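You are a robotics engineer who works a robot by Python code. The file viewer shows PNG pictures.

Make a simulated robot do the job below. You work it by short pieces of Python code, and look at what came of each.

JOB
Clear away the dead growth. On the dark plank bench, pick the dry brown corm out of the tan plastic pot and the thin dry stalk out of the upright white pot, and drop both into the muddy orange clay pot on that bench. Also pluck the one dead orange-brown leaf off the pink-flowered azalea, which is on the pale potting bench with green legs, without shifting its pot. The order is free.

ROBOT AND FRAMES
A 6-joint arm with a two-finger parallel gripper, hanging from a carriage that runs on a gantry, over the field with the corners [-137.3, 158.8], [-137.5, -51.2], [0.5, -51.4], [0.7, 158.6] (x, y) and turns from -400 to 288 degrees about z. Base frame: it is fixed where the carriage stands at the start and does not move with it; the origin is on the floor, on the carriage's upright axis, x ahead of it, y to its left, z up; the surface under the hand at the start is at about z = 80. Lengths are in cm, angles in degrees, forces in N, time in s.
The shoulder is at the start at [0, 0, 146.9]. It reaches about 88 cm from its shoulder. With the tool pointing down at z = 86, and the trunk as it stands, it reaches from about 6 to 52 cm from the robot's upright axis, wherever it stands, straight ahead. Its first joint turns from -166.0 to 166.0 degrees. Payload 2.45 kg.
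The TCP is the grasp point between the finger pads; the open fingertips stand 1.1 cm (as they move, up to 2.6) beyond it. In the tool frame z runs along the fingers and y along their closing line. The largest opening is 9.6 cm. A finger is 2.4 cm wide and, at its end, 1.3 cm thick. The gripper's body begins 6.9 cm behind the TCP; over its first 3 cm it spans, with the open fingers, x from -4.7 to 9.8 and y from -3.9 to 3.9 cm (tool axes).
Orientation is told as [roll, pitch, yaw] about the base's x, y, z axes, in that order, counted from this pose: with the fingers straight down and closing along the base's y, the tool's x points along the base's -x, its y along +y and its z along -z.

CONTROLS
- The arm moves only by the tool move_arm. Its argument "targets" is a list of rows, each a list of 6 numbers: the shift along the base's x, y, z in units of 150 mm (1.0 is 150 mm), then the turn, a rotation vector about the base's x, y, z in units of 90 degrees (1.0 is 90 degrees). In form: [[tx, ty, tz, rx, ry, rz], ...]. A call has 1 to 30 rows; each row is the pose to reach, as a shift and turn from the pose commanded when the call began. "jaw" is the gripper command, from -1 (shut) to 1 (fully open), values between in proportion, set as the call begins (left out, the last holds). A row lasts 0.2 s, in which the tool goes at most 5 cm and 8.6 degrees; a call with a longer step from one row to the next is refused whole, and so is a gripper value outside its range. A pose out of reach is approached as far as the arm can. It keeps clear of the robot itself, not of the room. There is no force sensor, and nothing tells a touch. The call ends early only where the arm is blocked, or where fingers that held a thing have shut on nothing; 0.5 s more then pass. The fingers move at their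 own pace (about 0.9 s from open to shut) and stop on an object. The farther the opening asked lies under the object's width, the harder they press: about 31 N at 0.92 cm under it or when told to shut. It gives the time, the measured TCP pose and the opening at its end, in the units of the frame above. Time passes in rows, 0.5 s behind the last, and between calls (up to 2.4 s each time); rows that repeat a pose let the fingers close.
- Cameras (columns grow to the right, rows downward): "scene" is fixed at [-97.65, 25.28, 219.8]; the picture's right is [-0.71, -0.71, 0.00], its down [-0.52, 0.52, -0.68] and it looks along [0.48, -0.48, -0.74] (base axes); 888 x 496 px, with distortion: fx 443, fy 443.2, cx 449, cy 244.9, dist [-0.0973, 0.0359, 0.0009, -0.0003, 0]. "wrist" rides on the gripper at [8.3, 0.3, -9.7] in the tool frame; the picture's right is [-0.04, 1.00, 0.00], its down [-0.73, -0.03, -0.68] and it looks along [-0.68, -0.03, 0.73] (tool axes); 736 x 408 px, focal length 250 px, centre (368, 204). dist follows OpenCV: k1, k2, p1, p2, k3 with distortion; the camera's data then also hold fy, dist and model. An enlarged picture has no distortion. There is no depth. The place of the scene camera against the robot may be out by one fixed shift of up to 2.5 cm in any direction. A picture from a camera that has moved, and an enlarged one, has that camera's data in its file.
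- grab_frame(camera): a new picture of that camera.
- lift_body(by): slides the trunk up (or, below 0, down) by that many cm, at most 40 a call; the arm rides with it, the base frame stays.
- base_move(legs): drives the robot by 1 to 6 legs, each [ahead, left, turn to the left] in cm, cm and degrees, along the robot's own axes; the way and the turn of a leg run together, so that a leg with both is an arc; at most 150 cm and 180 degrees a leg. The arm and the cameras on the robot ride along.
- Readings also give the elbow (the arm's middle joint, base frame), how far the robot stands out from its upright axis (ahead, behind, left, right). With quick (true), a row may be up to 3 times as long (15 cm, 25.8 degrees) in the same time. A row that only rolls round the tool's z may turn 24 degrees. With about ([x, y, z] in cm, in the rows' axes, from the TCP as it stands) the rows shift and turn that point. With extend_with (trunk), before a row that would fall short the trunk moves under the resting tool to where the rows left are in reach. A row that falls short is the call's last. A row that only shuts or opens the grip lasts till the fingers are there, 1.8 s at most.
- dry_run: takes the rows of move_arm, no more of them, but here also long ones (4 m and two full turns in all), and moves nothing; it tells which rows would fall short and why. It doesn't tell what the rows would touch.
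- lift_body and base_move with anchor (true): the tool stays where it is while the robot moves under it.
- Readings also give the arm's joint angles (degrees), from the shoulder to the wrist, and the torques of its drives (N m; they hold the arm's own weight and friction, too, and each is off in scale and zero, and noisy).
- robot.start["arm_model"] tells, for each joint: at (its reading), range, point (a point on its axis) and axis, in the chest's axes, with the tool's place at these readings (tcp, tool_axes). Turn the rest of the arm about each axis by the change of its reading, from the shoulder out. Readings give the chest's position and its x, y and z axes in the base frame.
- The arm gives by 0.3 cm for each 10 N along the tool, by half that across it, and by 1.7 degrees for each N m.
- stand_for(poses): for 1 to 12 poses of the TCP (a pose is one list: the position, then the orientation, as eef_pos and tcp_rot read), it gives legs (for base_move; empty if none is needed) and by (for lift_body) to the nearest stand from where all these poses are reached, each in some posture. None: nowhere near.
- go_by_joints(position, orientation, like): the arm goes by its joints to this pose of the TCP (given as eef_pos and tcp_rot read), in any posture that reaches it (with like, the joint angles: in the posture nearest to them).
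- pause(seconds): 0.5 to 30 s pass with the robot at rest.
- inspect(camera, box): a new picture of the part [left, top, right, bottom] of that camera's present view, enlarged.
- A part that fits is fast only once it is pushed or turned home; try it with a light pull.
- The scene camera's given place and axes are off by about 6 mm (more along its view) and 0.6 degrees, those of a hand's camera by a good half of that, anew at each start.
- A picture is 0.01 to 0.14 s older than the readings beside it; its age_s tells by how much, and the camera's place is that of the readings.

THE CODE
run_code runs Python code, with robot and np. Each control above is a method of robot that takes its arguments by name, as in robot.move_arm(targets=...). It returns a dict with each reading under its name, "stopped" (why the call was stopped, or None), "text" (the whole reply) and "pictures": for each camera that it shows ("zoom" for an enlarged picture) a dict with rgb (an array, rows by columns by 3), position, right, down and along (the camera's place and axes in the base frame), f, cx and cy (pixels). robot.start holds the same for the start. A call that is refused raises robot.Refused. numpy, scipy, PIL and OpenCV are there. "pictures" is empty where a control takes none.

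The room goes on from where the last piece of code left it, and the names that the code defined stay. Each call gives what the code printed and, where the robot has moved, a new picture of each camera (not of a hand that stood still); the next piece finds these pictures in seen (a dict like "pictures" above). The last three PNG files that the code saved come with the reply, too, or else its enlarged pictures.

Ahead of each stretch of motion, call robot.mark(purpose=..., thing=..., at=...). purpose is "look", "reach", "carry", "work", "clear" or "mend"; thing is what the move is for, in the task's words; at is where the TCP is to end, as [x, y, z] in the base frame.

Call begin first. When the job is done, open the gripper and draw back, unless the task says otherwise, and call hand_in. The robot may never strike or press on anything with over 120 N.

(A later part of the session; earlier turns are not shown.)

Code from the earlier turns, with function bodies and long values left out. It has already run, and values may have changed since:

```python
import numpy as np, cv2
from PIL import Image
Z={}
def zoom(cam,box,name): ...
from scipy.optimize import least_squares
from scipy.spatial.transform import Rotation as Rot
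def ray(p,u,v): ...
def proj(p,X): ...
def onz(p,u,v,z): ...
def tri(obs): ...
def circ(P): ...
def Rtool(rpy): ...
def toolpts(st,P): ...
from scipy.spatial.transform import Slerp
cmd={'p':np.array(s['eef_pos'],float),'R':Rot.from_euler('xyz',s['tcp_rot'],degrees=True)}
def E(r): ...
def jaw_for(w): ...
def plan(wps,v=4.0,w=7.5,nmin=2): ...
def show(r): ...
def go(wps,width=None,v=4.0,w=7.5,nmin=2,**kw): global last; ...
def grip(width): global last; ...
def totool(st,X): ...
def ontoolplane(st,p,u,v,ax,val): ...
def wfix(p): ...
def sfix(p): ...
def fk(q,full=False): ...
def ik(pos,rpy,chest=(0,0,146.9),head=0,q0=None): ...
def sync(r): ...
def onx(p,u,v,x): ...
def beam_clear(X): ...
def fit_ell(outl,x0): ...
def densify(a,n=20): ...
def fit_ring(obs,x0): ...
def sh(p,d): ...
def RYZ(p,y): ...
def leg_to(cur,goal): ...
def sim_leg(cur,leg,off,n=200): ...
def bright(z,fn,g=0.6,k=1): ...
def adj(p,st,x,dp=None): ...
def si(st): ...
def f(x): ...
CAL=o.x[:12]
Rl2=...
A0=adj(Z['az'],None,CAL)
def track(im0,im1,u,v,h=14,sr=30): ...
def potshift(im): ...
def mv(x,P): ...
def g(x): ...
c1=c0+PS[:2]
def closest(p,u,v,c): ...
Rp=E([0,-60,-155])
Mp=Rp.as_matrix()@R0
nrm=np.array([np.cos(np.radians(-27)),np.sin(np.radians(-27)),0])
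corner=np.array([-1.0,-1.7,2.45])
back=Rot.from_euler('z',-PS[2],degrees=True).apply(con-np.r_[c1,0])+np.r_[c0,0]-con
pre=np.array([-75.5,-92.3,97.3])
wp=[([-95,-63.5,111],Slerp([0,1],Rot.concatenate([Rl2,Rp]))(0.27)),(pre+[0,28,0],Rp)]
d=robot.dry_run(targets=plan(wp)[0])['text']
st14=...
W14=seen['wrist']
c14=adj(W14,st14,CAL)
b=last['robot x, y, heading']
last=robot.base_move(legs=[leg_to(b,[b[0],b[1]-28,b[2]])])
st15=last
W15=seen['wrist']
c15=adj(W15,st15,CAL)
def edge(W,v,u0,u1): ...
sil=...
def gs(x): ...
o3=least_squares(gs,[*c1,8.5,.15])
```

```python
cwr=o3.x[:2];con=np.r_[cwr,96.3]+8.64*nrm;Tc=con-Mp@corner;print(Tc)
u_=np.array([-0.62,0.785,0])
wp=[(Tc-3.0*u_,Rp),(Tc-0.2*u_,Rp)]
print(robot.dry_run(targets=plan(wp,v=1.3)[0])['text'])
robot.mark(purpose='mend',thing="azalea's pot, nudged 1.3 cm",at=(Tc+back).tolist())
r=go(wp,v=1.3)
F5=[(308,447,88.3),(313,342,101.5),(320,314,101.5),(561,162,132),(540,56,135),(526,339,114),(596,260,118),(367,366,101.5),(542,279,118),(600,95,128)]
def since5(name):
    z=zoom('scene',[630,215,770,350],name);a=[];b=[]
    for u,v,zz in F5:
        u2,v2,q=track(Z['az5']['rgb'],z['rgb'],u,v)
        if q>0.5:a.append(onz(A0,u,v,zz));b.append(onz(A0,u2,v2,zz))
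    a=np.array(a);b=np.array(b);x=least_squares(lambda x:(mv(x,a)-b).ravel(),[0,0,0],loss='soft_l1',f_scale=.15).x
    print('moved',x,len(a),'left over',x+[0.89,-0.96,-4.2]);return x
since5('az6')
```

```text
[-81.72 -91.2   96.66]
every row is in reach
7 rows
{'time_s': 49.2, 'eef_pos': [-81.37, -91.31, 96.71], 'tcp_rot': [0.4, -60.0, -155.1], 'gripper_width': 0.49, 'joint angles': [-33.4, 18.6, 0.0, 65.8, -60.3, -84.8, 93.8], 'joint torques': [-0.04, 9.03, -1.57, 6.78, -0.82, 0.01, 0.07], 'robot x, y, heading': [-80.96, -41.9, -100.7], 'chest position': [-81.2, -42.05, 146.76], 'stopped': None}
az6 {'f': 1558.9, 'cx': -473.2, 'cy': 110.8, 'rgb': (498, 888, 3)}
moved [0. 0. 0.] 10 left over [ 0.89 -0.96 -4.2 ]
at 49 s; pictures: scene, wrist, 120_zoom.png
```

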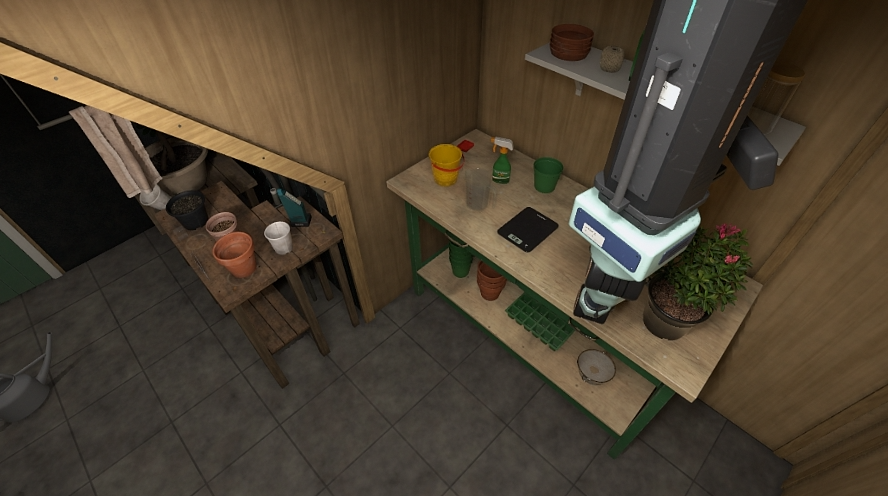

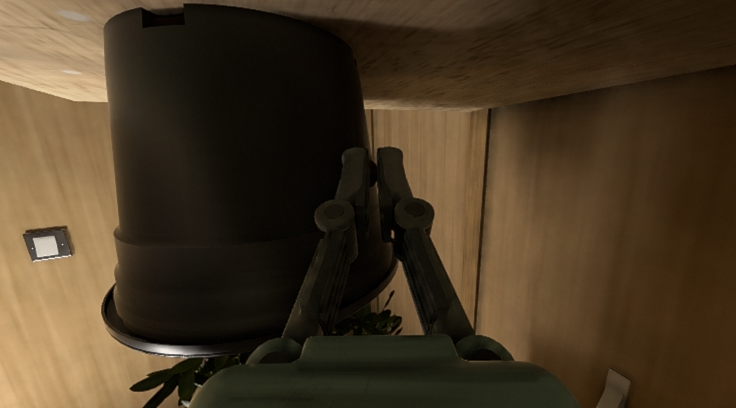

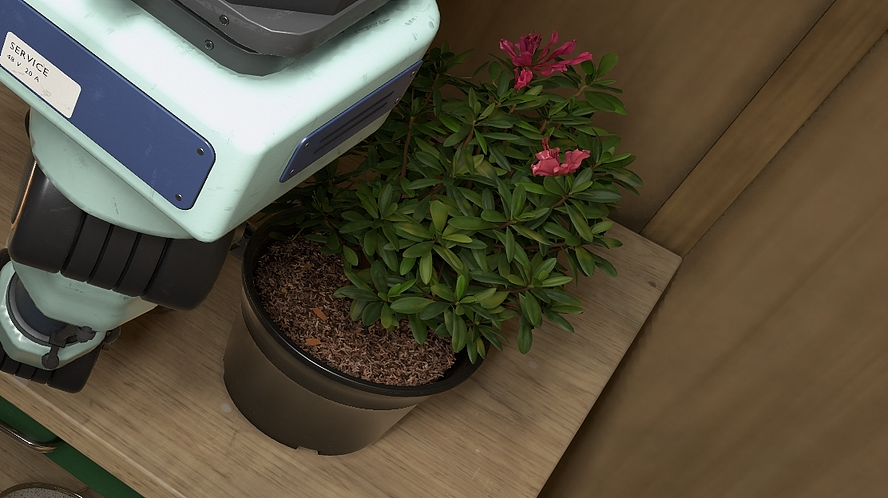

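```python
p=cmd['p']+[-0.9,1.25,0]
robot.mark(purpose='mend',thing="azalea's pot back to its place",at=p.tolist())
r=go([(p,Rp)],v=0.45)
since5('az7')
```

```text
4 rows
{'time_s': 50.3, 'eef_pos': [-82.29, -90.08, 96.65], 'tcp_rot': [0.4, -59.9, -155.1], 'gripper_width': 0.49, 'joint angles': [-32.9, 15.5, 0.0, 70.4, -60.2, -85.0, 92.2], 'joint torques': [1.56, 8.07, -1.89, 6.3, -1.05, -0.92, 0.1], 'robot x, y, heading': [-80.96, -41.9, -100.7], 'chest position': [-81.18, -42.06, 146.76], 'stopped': None}
az7 {'f': 1558.9, 'cx': -473.2, 'cy': 110.8, 'rgb': (498, 888, 3)}
moved [-0.64  0.4   2.53] 10 left over [ 0.25 -0.56 -1.67]
at 50 s; pictures: scene, wrist, 123_zoom.png
```

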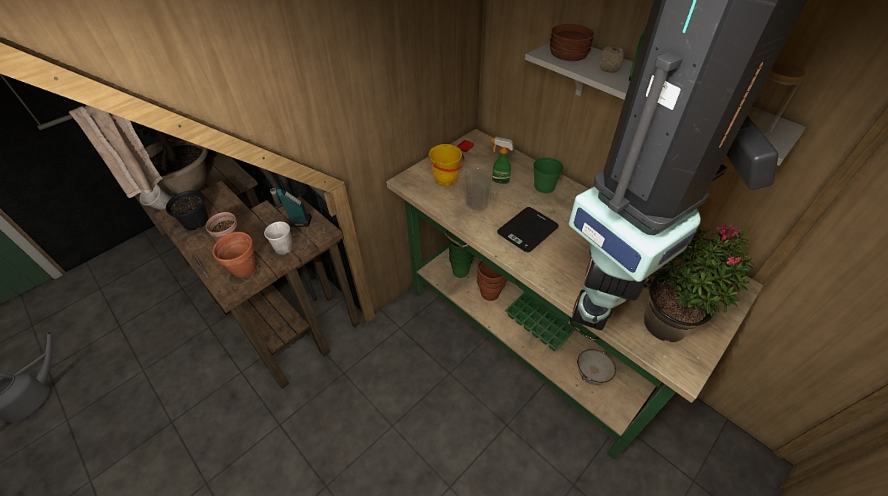

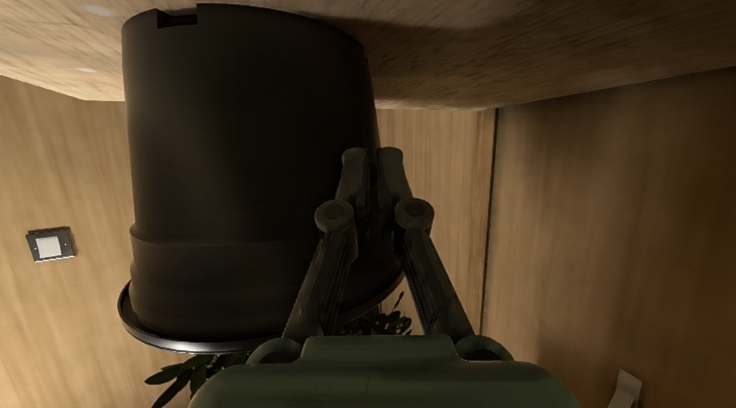

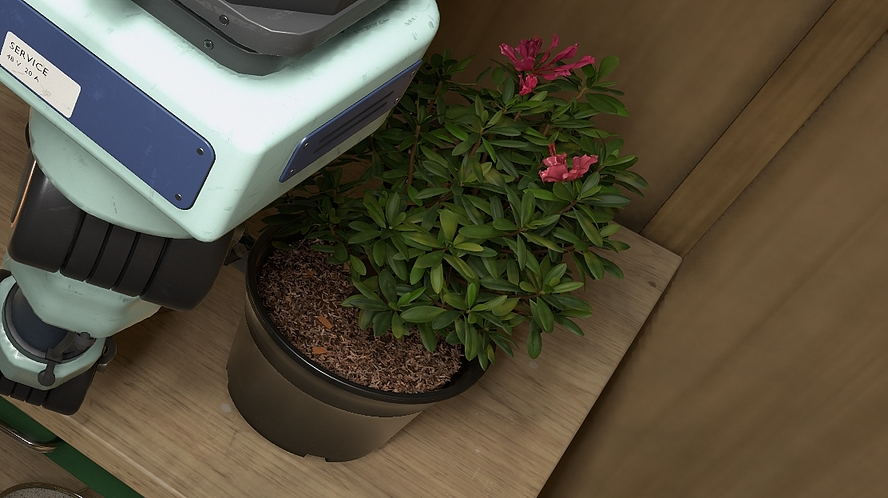

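```python
p=cmd['p']+[-0.15,0.8,0]
robot.mark(purpose='mend',thing="azalea's pot back to its place",at=p.tolist())
r=go([(p,Rp)],v=0.4)
since5('az8');potshift(Z['az8']['rgb'])
```

```text
3 rows
{'time_s': 51.2, 'eef_pos': [-82.36, -89.4, 96.77], 'tcp_rot': [0.6, -60.0, -155.0], 'gripper_width': 0.49, 'joint angles': [-33.2, 14.0, 0.0, 72.5, -60.2, -85.4, 91.8], 'joint torques': [1.02, 8.15, -1.66, 6.38, -1.03, -1.01, 0.03], 'robot x, y, heading': [-80.96, -41.9, -100.7], 'chest position': [-81.18, -42.05, 146.76], 'stopped': None}
az8 {'f': 1558.9, 'cx': -473.2, 'cy': 110.8, 'rgb': (498, 888, 3)}
moved [-1.01  0.7   4.64] 7 left over [-0.12 -0.26  0.44]
(318, 460) (320, 459) 0.97 [-97.52 -80.44  88.3 ] [-0.09 -0.23  0.  ]
(323, 358) (323, 356) 0.71 [-93.18 -79.81 101.5 ] [ 0.1 -0.2 -0. ]
(328, 329) (328, 327) 0.78 [-92.08 -83.1  101.5 ] [ 0.1  -0.21  0.  ]
(572, 173) (572, 171) 0.93 [-99.98 -80.41 132.  ] [ 0.07 -0.2   0.  ]
(540, 65) (539, 63) 0.76 [-94.18 -86.   135.  ] [ 0.14 -0.16  0.  ]
(541, 348) (541, 346) 0.9 [-105.64  -81.72  114.  ] [ 0.07 -0.19 -0.  ]
(610, 268) (610, 266) 0.91 [-106.29  -89.31  118.  ] [ 0.07 -0.21  0.  ]
(290, 320) (290, 319) 0.74 [-89.17 -81.62 101.5 ] [ 0.05 -0.1   0.  ]
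(380, 380) (380, 378) 0.78 [-97.8  -81.13 101.5 ] [ 0.09 -0.2  -0.  ]
(560, 290) (560, 288) 0.94 [-104.27  -84.28  118.  ] [ 0.07 -0.2   0.  ]
(600, 100) (599, 98) 0.87 [-98.77 -94.67 128.  ] [ 0.14 -0.17  0.  ]
shift [ 0.09 -0.17  0.22]
at 51 s; pictures: scene, wrist, 126_zoom.png
```

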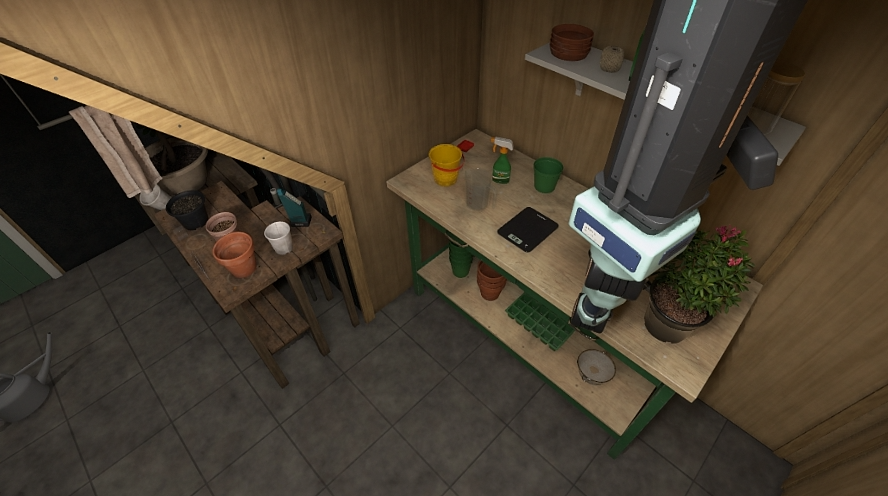

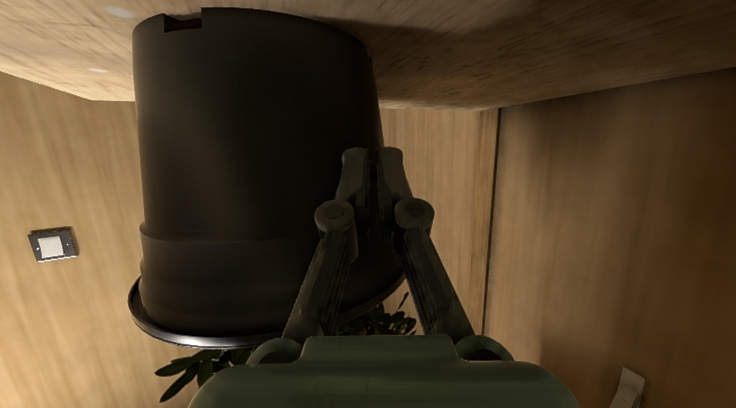

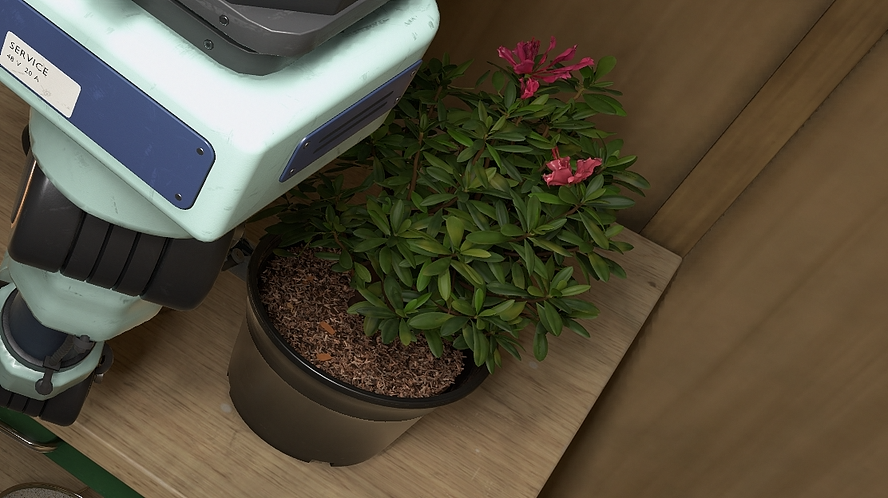

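```python
b=np.array(last['chest position']);az_=-55
cp=np.r_[b[:2]+44.3*np.array([np.cos(np.radians(az_)),np.sin(np.radians(az_))]),102]
wp=[([-75,-90,97.3],Rp),(cp,[0,-15,az_])]
d=robot.dry_run(targets=plan(wp)[0])['text'];print(d,cp)
if d.startswith('every'):
    robot.mark(purpose='carry',thing='dead leaf to the orange clay pot',at=cp.tolist())
    r=go(wp)
    z=zoom('wrist',[320,130,430,240],'w16');bright(z,'a.png',0.6,1)
    z=zoom('scene',[630,215,770,350],'az9');potshift(z['rgb']);bright(z,'b.png',0.8,1.5)
```

```text
every row is in reach [-55.77 -78.34 102.  ]
17 rows
{'time_s': 55.0, 'eef_pos': [-55.59, -78.37, 102.16], 'tcp_rot': [0.0, -15.2, -54.9], 'gripper_width': 0.49, 'joint angles': [-46.0, 10.5, 0.0, 107.2, 0.0, -102.4, 0.1], 'joint torques': [0.27, 8.1, -1.58, 6.67, 0.14, 0.91, -0.04], 'robot x, y, heading': [-80.96, -41.9, -100.7], 'chest position': [-81.2, -42.04, 146.76], 'stopped': None}
w16 {'f': 928.6, 'cx': 342.0, 'cy': 274.5, 'rgb': (408, 736, 3)}
az9 {'f': 1558.9, 'cx': -473.2, 'cy': 110.8, 'rgb': (498, 888, 3)}
(318, 460) (320, 460) 0.97 [-97.52 -80.44  88.3 ] [-0.13 -0.13  0.  ]
(323, 358) (323, 357) 0.74 [-93.18 -79.81 101.5 ] [ 0.05 -0.1  -0.  ]
(328, 329) (328, 328) 0.74 [-92.08 -83.1  101.5 ] [ 0.05 -0.1  -0.  ]
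(572, 173) (572, 171) 0.94 [-99.98 -80.41 132.  ] [ 0.07 -0.2   0.  ]
(540, 65) (539, 63) 0.75 [-94.18 -86.   135.  ] [ 0.14 -0.16  0.  ]
(541, 348) (541, 346) 0.85 [-105.64  -81.72  114.  ] [ 0.07 -0.19 -0.  ]
(610, 268) (610, 265) 0.89 [-106.29  -89.31  118.  ] [ 0.11 -0.31  0.  ]
(290, 320) (290, 319) 0.75 [-89.17 -81.62 101.5 ] [ 0.05 -0.1   0.  ]
(380, 380) (380, 378) 0.7 [-97.8  -81.13 101.5 ] [ 0.09 -0.2  -0.  ]
(560, 290) (560, 288) 0.92 [-104.27  -84.28  118.  ] [ 0.07 -0.2   0.  ]
(600, 100) (599, 98) 0.82 [-98.77 -94.67 128.  ] [ 0.14 -0.17  0.  ]
shift [ 0.09 -0.13  0.51]
at 55 s; pictures: scene, wrist, a.png, b.png
```

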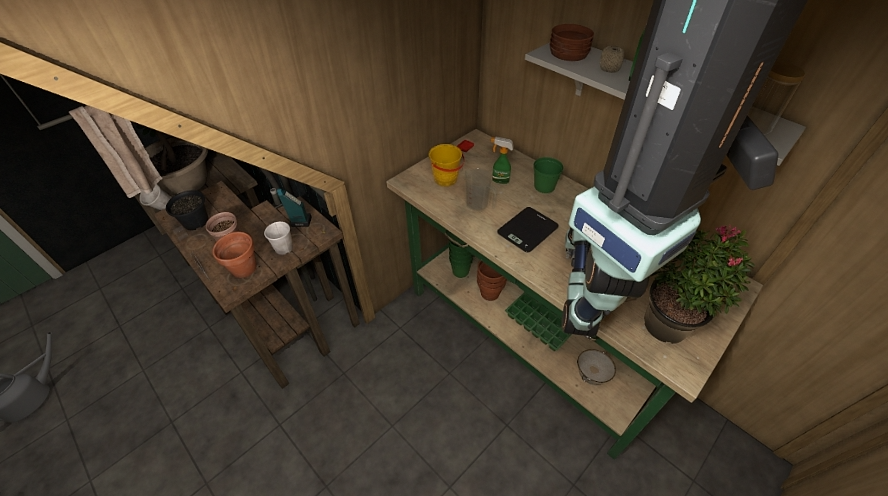

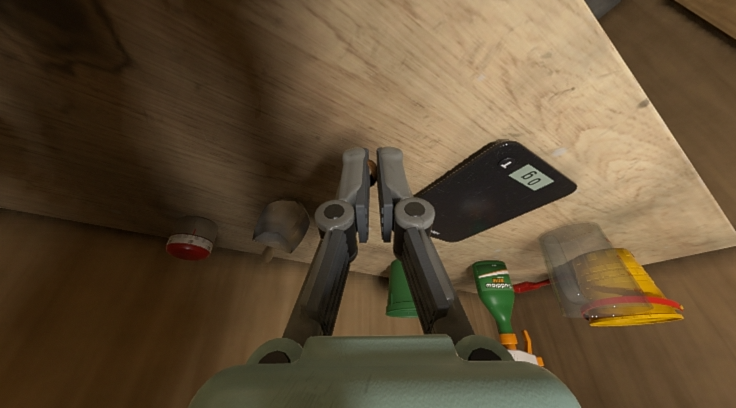

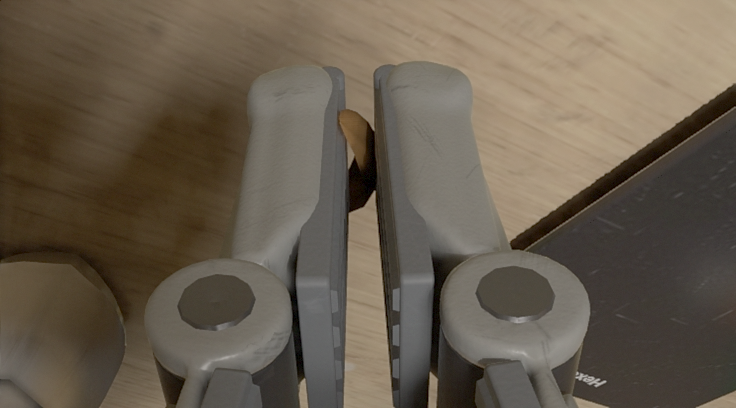

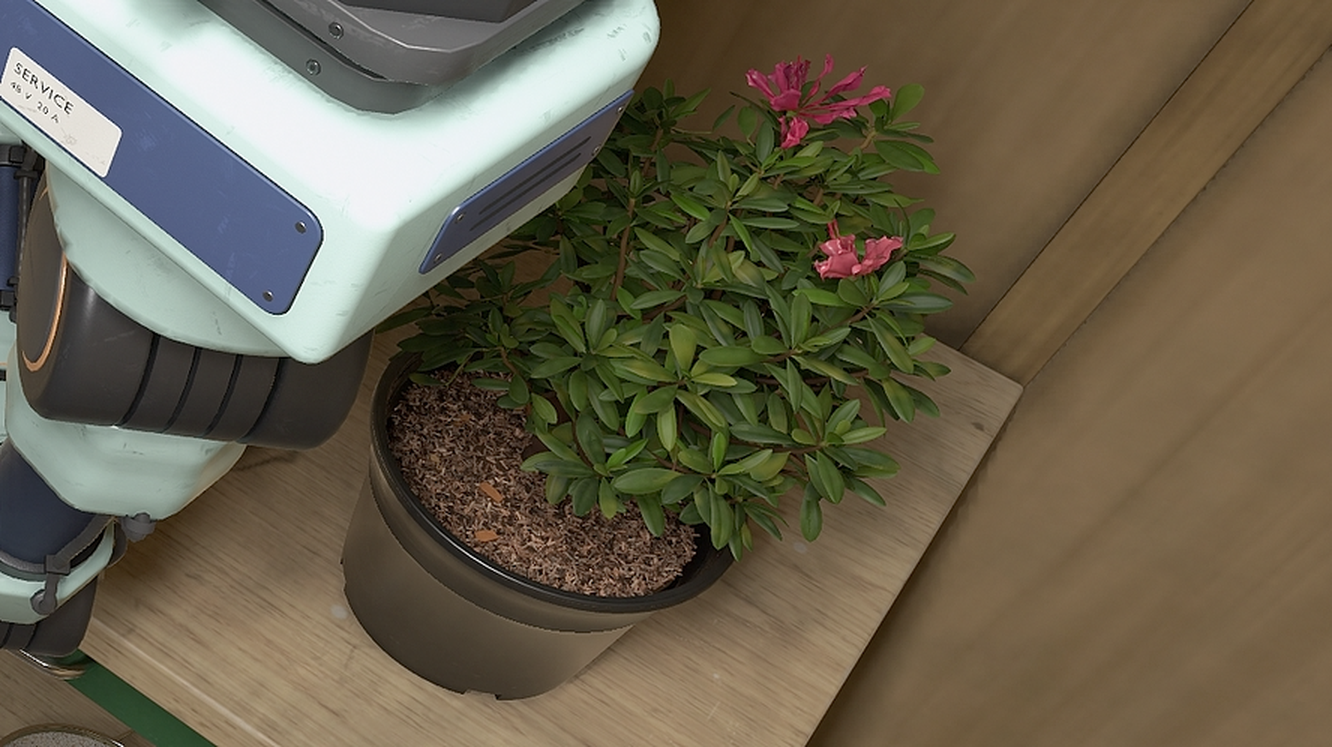

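```python
b=last['robot x, y, heading'];h=np.radians(b[2])
off=np.array([[np.cos(h),np.sin(h)],[-np.sin(h),np.cos(h)]])@(np.array(last['eef_pos'][:2])-b[:2])
mid=[-20,3.0,b[2]+55];end=[-2.2,3.3,b[2]+55]
L1=leg_to(b,mid);L2=leg_to(mid,end);print(sim_leg(b,L1,off)[19::20],sim_leg(mid,L2,off)[-1])
robot.mark(purpose='carry',thing='dead leaf to the orange clay pot',at=[42.3,3.2,102.1])
last=robot.base_move(legs=[L1,L2]);show(last);sync(last);st17=last
```

```text
[[-73.25 -40.32 -95.2  -44.59 -74.25]
 [-65.74 -38.   -89.7  -33.95 -69.03]
 [-58.48 -34.97 -84.2  -23.86 -62.82]
 [-51.54 -31.26 -78.7  -14.41 -55.66]
 [-44.99 -26.91 -73.2   -5.69 -47.64]
 [-38.88 -21.94 -67.7    2.22 -38.81]
 [-33.28 -16.42 -62.2    9.24 -29.27]
 [-28.24 -10.38 -56.7   15.32 -19.1 ]
 [-23.8   -3.89 -51.2   20.4   -8.39]
 [-20.     3.   -45.7   24.43   2.76]] [ -2.2    3.3  -45.7   42.23   3.16]
{'time_s': 60.4, 'eef_pos': [42.42, 1.56, 102.06], 'tcp_rot': [0.2, -15.2, -0.9], 'gripper_width': 0.49, 'joint angles': [-46.0, 10.5, 0.0, 107.1, 0.0, -102.4, 0.2], 'joint torques': [0.0, 7.99, -1.87, 7.01, 0.07, 0.85, 0.03], 'robot x, y, heading': [-2.38, 2.07, -46.7], 'chest position': [-2.03, 2.24, 146.93], 'stopped': None}
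at 60 s; pictures: scene, wrist
```

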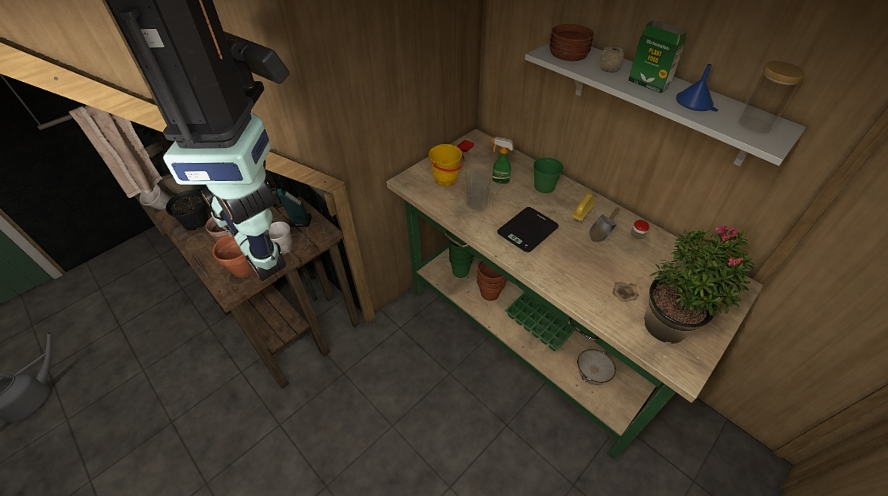

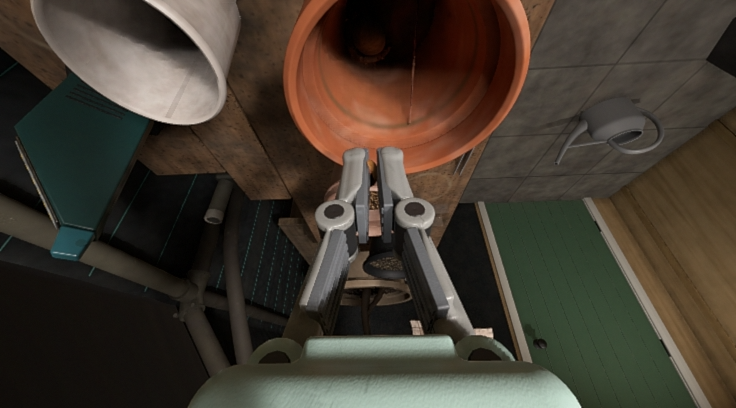

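```python
p=[42.0,3.4,93.5]
robot.mark(purpose='carry',thing='dead leaf into the orange clay pot',at=p)
r=go([(p,[0,-14,0])],v=2.6)
if not r['stopped']:
    robot.mark(purpose='clear',thing='dead leaf',at=p)
    grip(4.5)
```

```text
4 rows
{'time_s': 61.7, 'eef_pos': [41.99, 3.41, 93.81], 'tcp_rot': [0.0, -13.9, -0.3], 'gripper_width': 0.49, 'joint angles': [-48.7, 7.6, 0.0, 95.0, -0.6, -88.6, 2.0], 'joint torques': [0.45, 7.91, -2.06, 7.08, 0.21, 0.56, -0.04], 'robot x, y, heading': [-2.33, 2.07, -46.7], 'chest position': [-1.98, 2.24, 146.93], 'stopped': None}
{'time_s': 62.4, 'eef_pos': [41.98, 3.41, 93.81], 'tcp_rot': [0.0, -13.9, -0.3], 'gripper_width': 4.5, 'joint angles': [-48.7, 7.5, 0.0, 95.0, -0.6, -88.6, 2.0], 'joint torques': [0.03, 7.99, -1.93, 7.15, 0.08, 0.73, 0.03], 'robot x, y, heading': [-2.33, 2.07, -46.7], 'chest position': [-1.98, 2.24, 146.93], 'stopped': None}
at 62 s; pictures: scene, wrist
```

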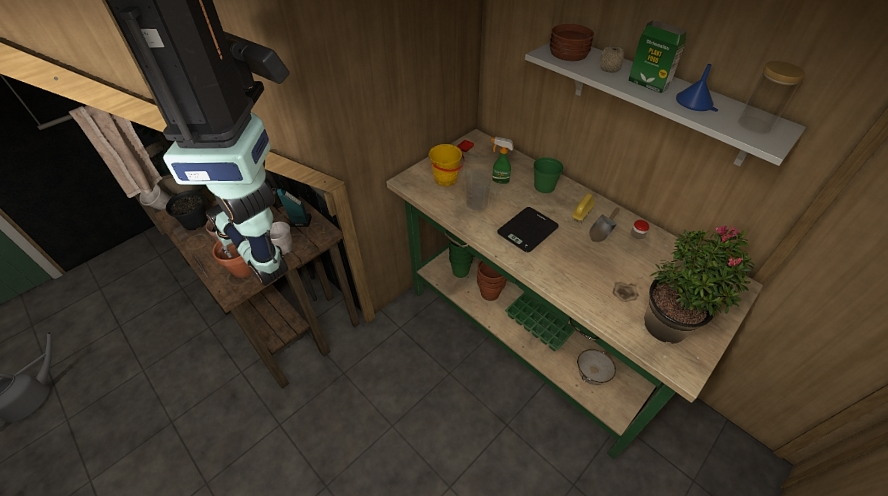

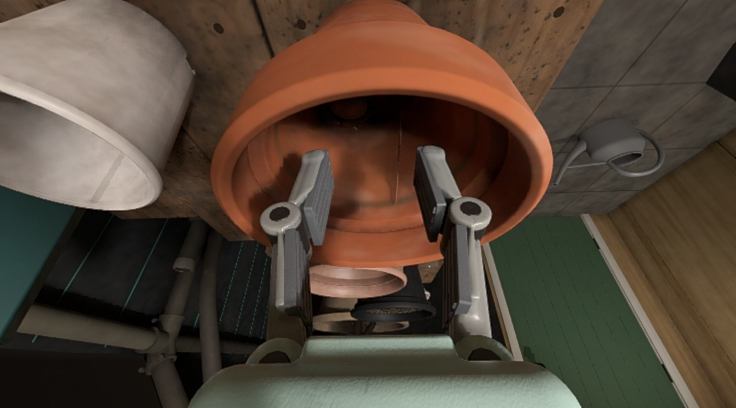

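```python
robot.mark(purpose='clear',thing='orange clay pot',at=[40.5,3.8,106])
r=go([([41.5,3.5,99],[0,-13,0])],v=3)
wp=[([40.5,3.8,106],[0,-13,0])];d=robot.dry_run(targets=plan(wp,v=3)[0])['text'];print(d)
if not r['stopped'] and d.startswith('every'): r=go(wp,v=3,width=9.6)
z=zoom('wrist',[270,0,470,130],'fin');bright(z,'a.png',0.45,1.5)
z=zoom('scene',[160,170,320,290],'fin2');Image.fromarray(np.vstack([Z['a']['rgb'],z['rgb']])).save('b.png')
z=zoom('scene',[630,215,770,350],'fin3');Image.fromarray(np.vstack([Z['b']['rgb'],z['rgb']])).save('c.png');potshift(z['rgb'])
```

```text
2 rows
{'time_s': 63.4, 'eef_pos': [41.47, 3.47, 99.12], 'tcp_rot': [-0.2, -13.1, -0.3], 'gripper_width': 4.5, 'joint angles': [-48.8, 8.8, 0.0, 103.8, -0.6, -99.5, 2.0], 'joint torques': [0.43, 8.15, -1.88, 6.4, 0.18, 0.56, -0.02], 'robot x, y, heading': [-2.33, 2.07, -46.7], 'chest position': [-1.98, 2.24, 146.93], 'stopped': None}
every row is in reach
3 rows
{'time_s': 64.5, 'eef_pos': [40.58, 3.84, 105.86], 'tcp_rot': [-0.1, -12.9, -0.2], 'gripper_width': 9.57, 'joint angles': [-49.4, 11.8, 0.0, 113.4, -0.7, -112.4, 2.4], 'joint torques': [-0.26, 8.66, -1.93, 5.85, 0.15, 0.54, 0.05], 'robot x, y, heading': [-2.33, 2.07, -46.7], 'chest position': [-1.98, 2.24, 146.93], 'stopped': None}
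fin {'f': 785.7, 'cx': 361.7, 'cy': 640.2, 'rgb': (408, 736, 3)}
fin2 {'f': 1770.0, 'cx': 1304.5, 'cy': 312.1, 'rgb': (498, 888, 3)}
fin3 {'f': 1558.9, 'cx': -473.2, 'cy': 110.8, 'rgb': (498, 888, 3)}
(318, 460) (320, 460) 0.97 [-97.52 -80.44  88.3 ] [-0.13 -0.13  0.  ]
(323, 358) (323, 357) 0.74 [-93.18 -79.81 101.5 ] [ 0.05 -0.1  -0.  ]
(328, 329) (328, 328) 0.76 [-92.08 -83.1  101.5 ] [ 0.05 -0.1  -0.  ]
(572, 173) (572, 171) 0.94 [-99.98 -80.41 132.  ] [ 0.07 -0.2   0.  ]
(540, 65) (539, 63) 0.89 [-94.18 -86.   135.  ] [ 0.14 -0.16  0.  ]
(541, 348) (541, 346) 0.88 [-105.64  -81.72  114.  ] [ 0.07 -0.19 -0.  ]
(610, 268) (610, 266) 0.9 [-106.29  -89.31  118.  ] [ 0.07 -0.21  0.  ]
(290, 320) (290, 319) 0.8 [-89.17 -81.62 101.5 ] [ 0.05 -0.1   0.  ]
(380, 380) (380, 378) 0.69 [-97.8  -81.13 101.5 ] [ 0.09 -0.2  -0.  ]
(560, 290) (560, 288) 0.92 [-104.27  -84.28  118.  ] [ 0.07 -0.2   0.  ]
(600, 100) (599, 98) 0.85 [-98.77 -94.67 128.  ] [ 0.14 -0.17  0.  ]
shift [ 0.08 -0.12  0.4 ]
at 65 s; pictures: scene, wrist, a.png, b.png, c.png
```

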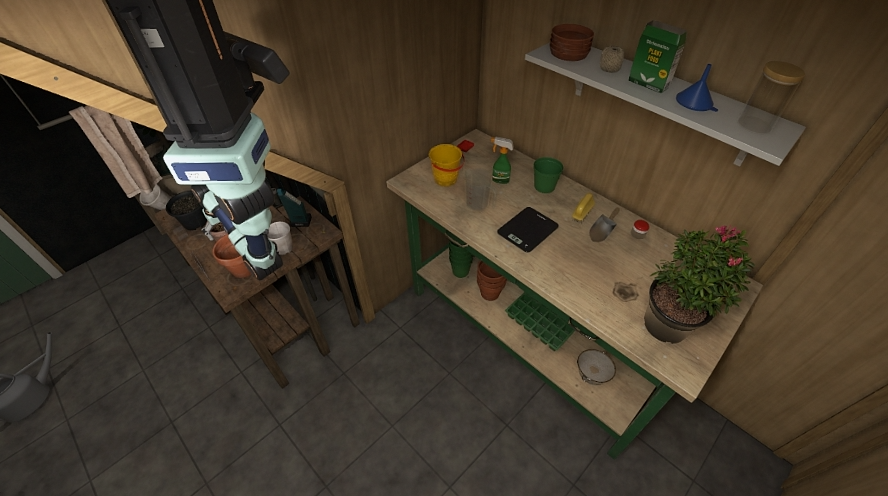

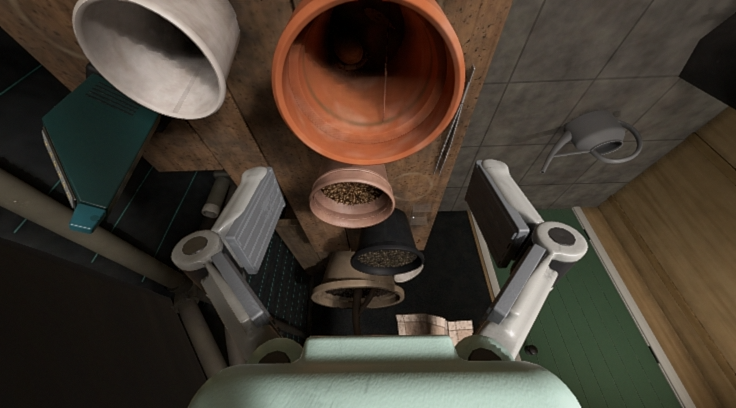

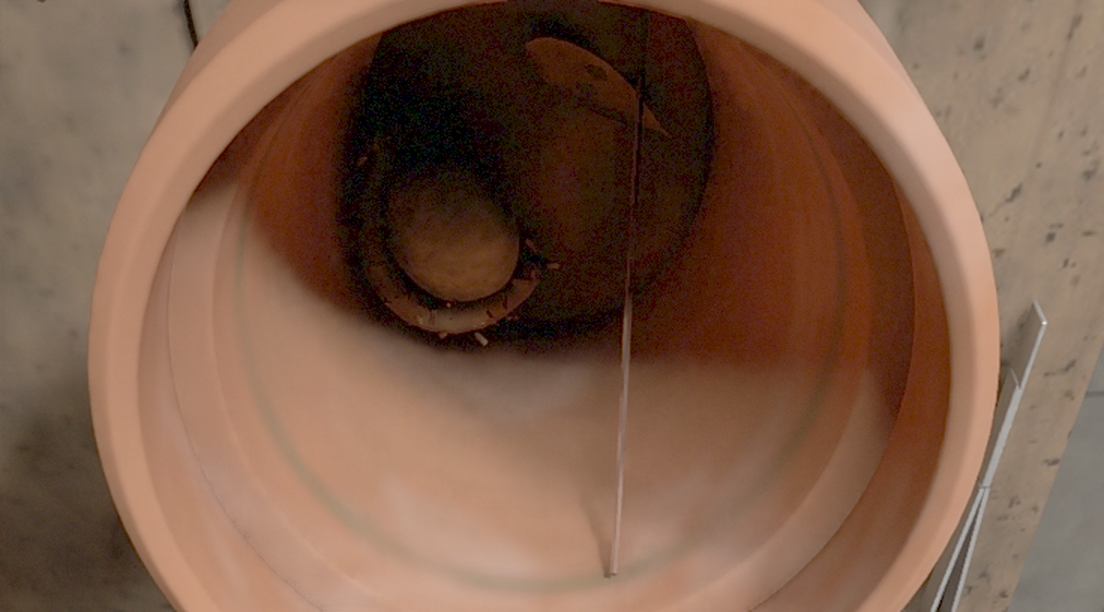

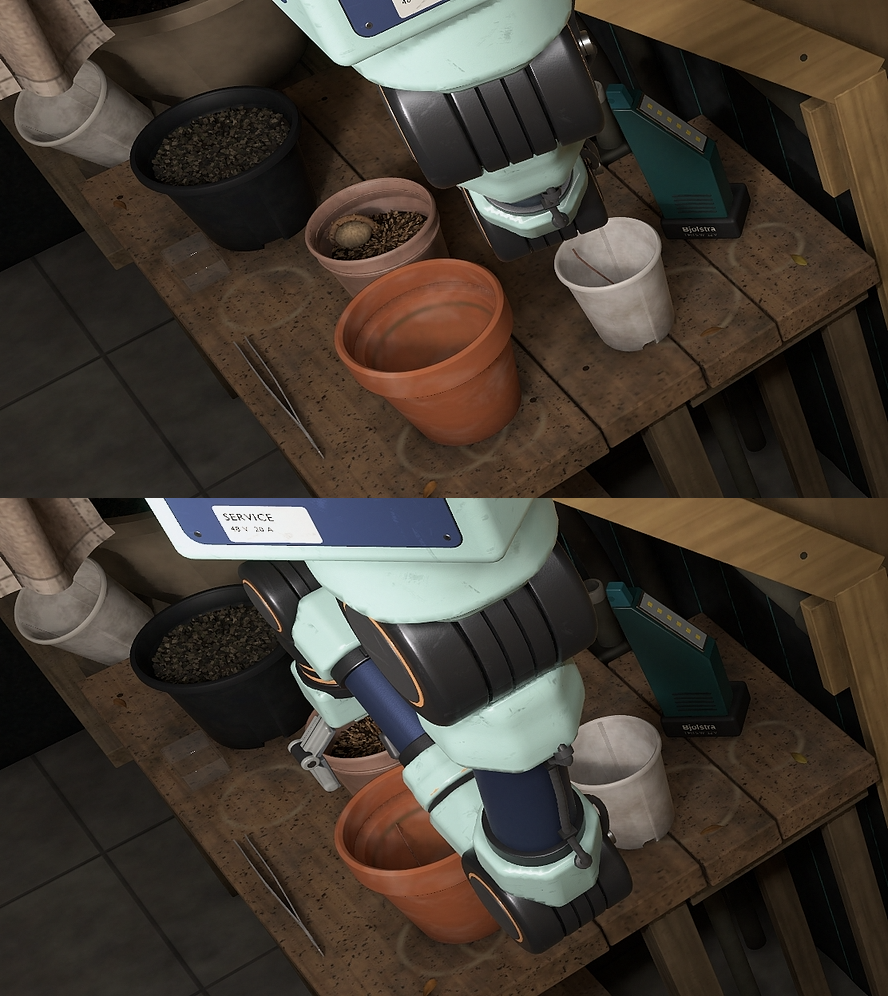

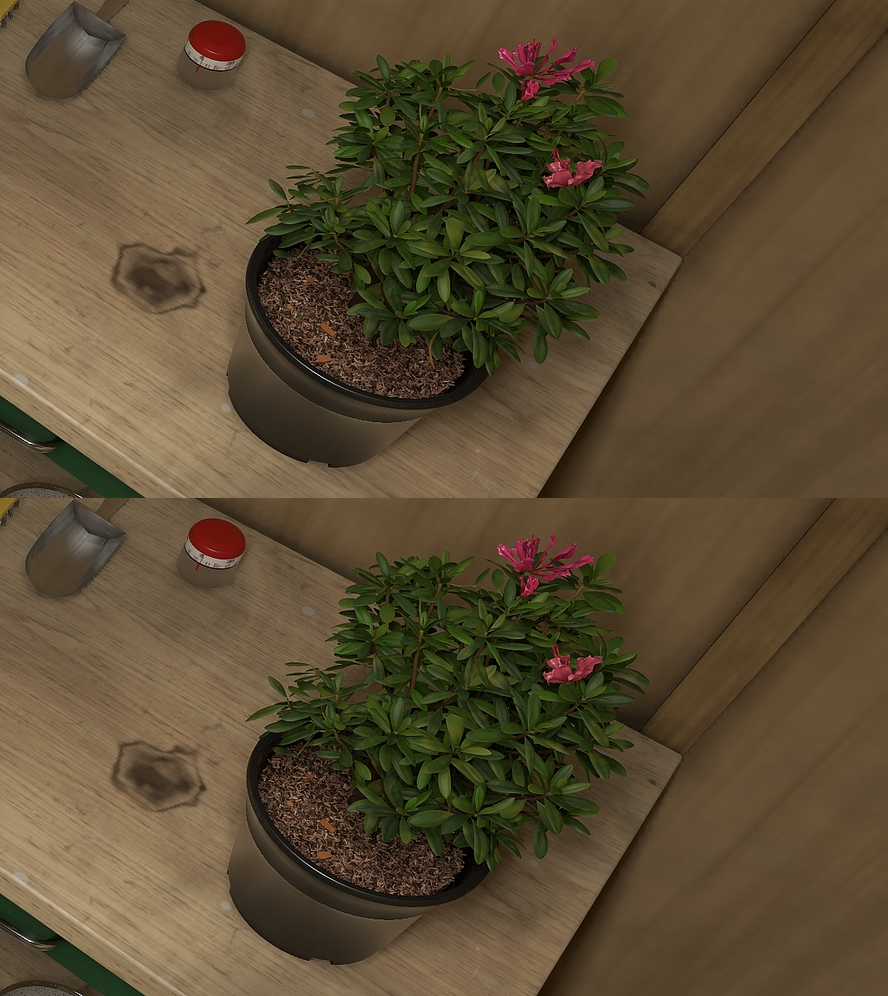

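Request:
hand_in()

```text
Handed in.
```

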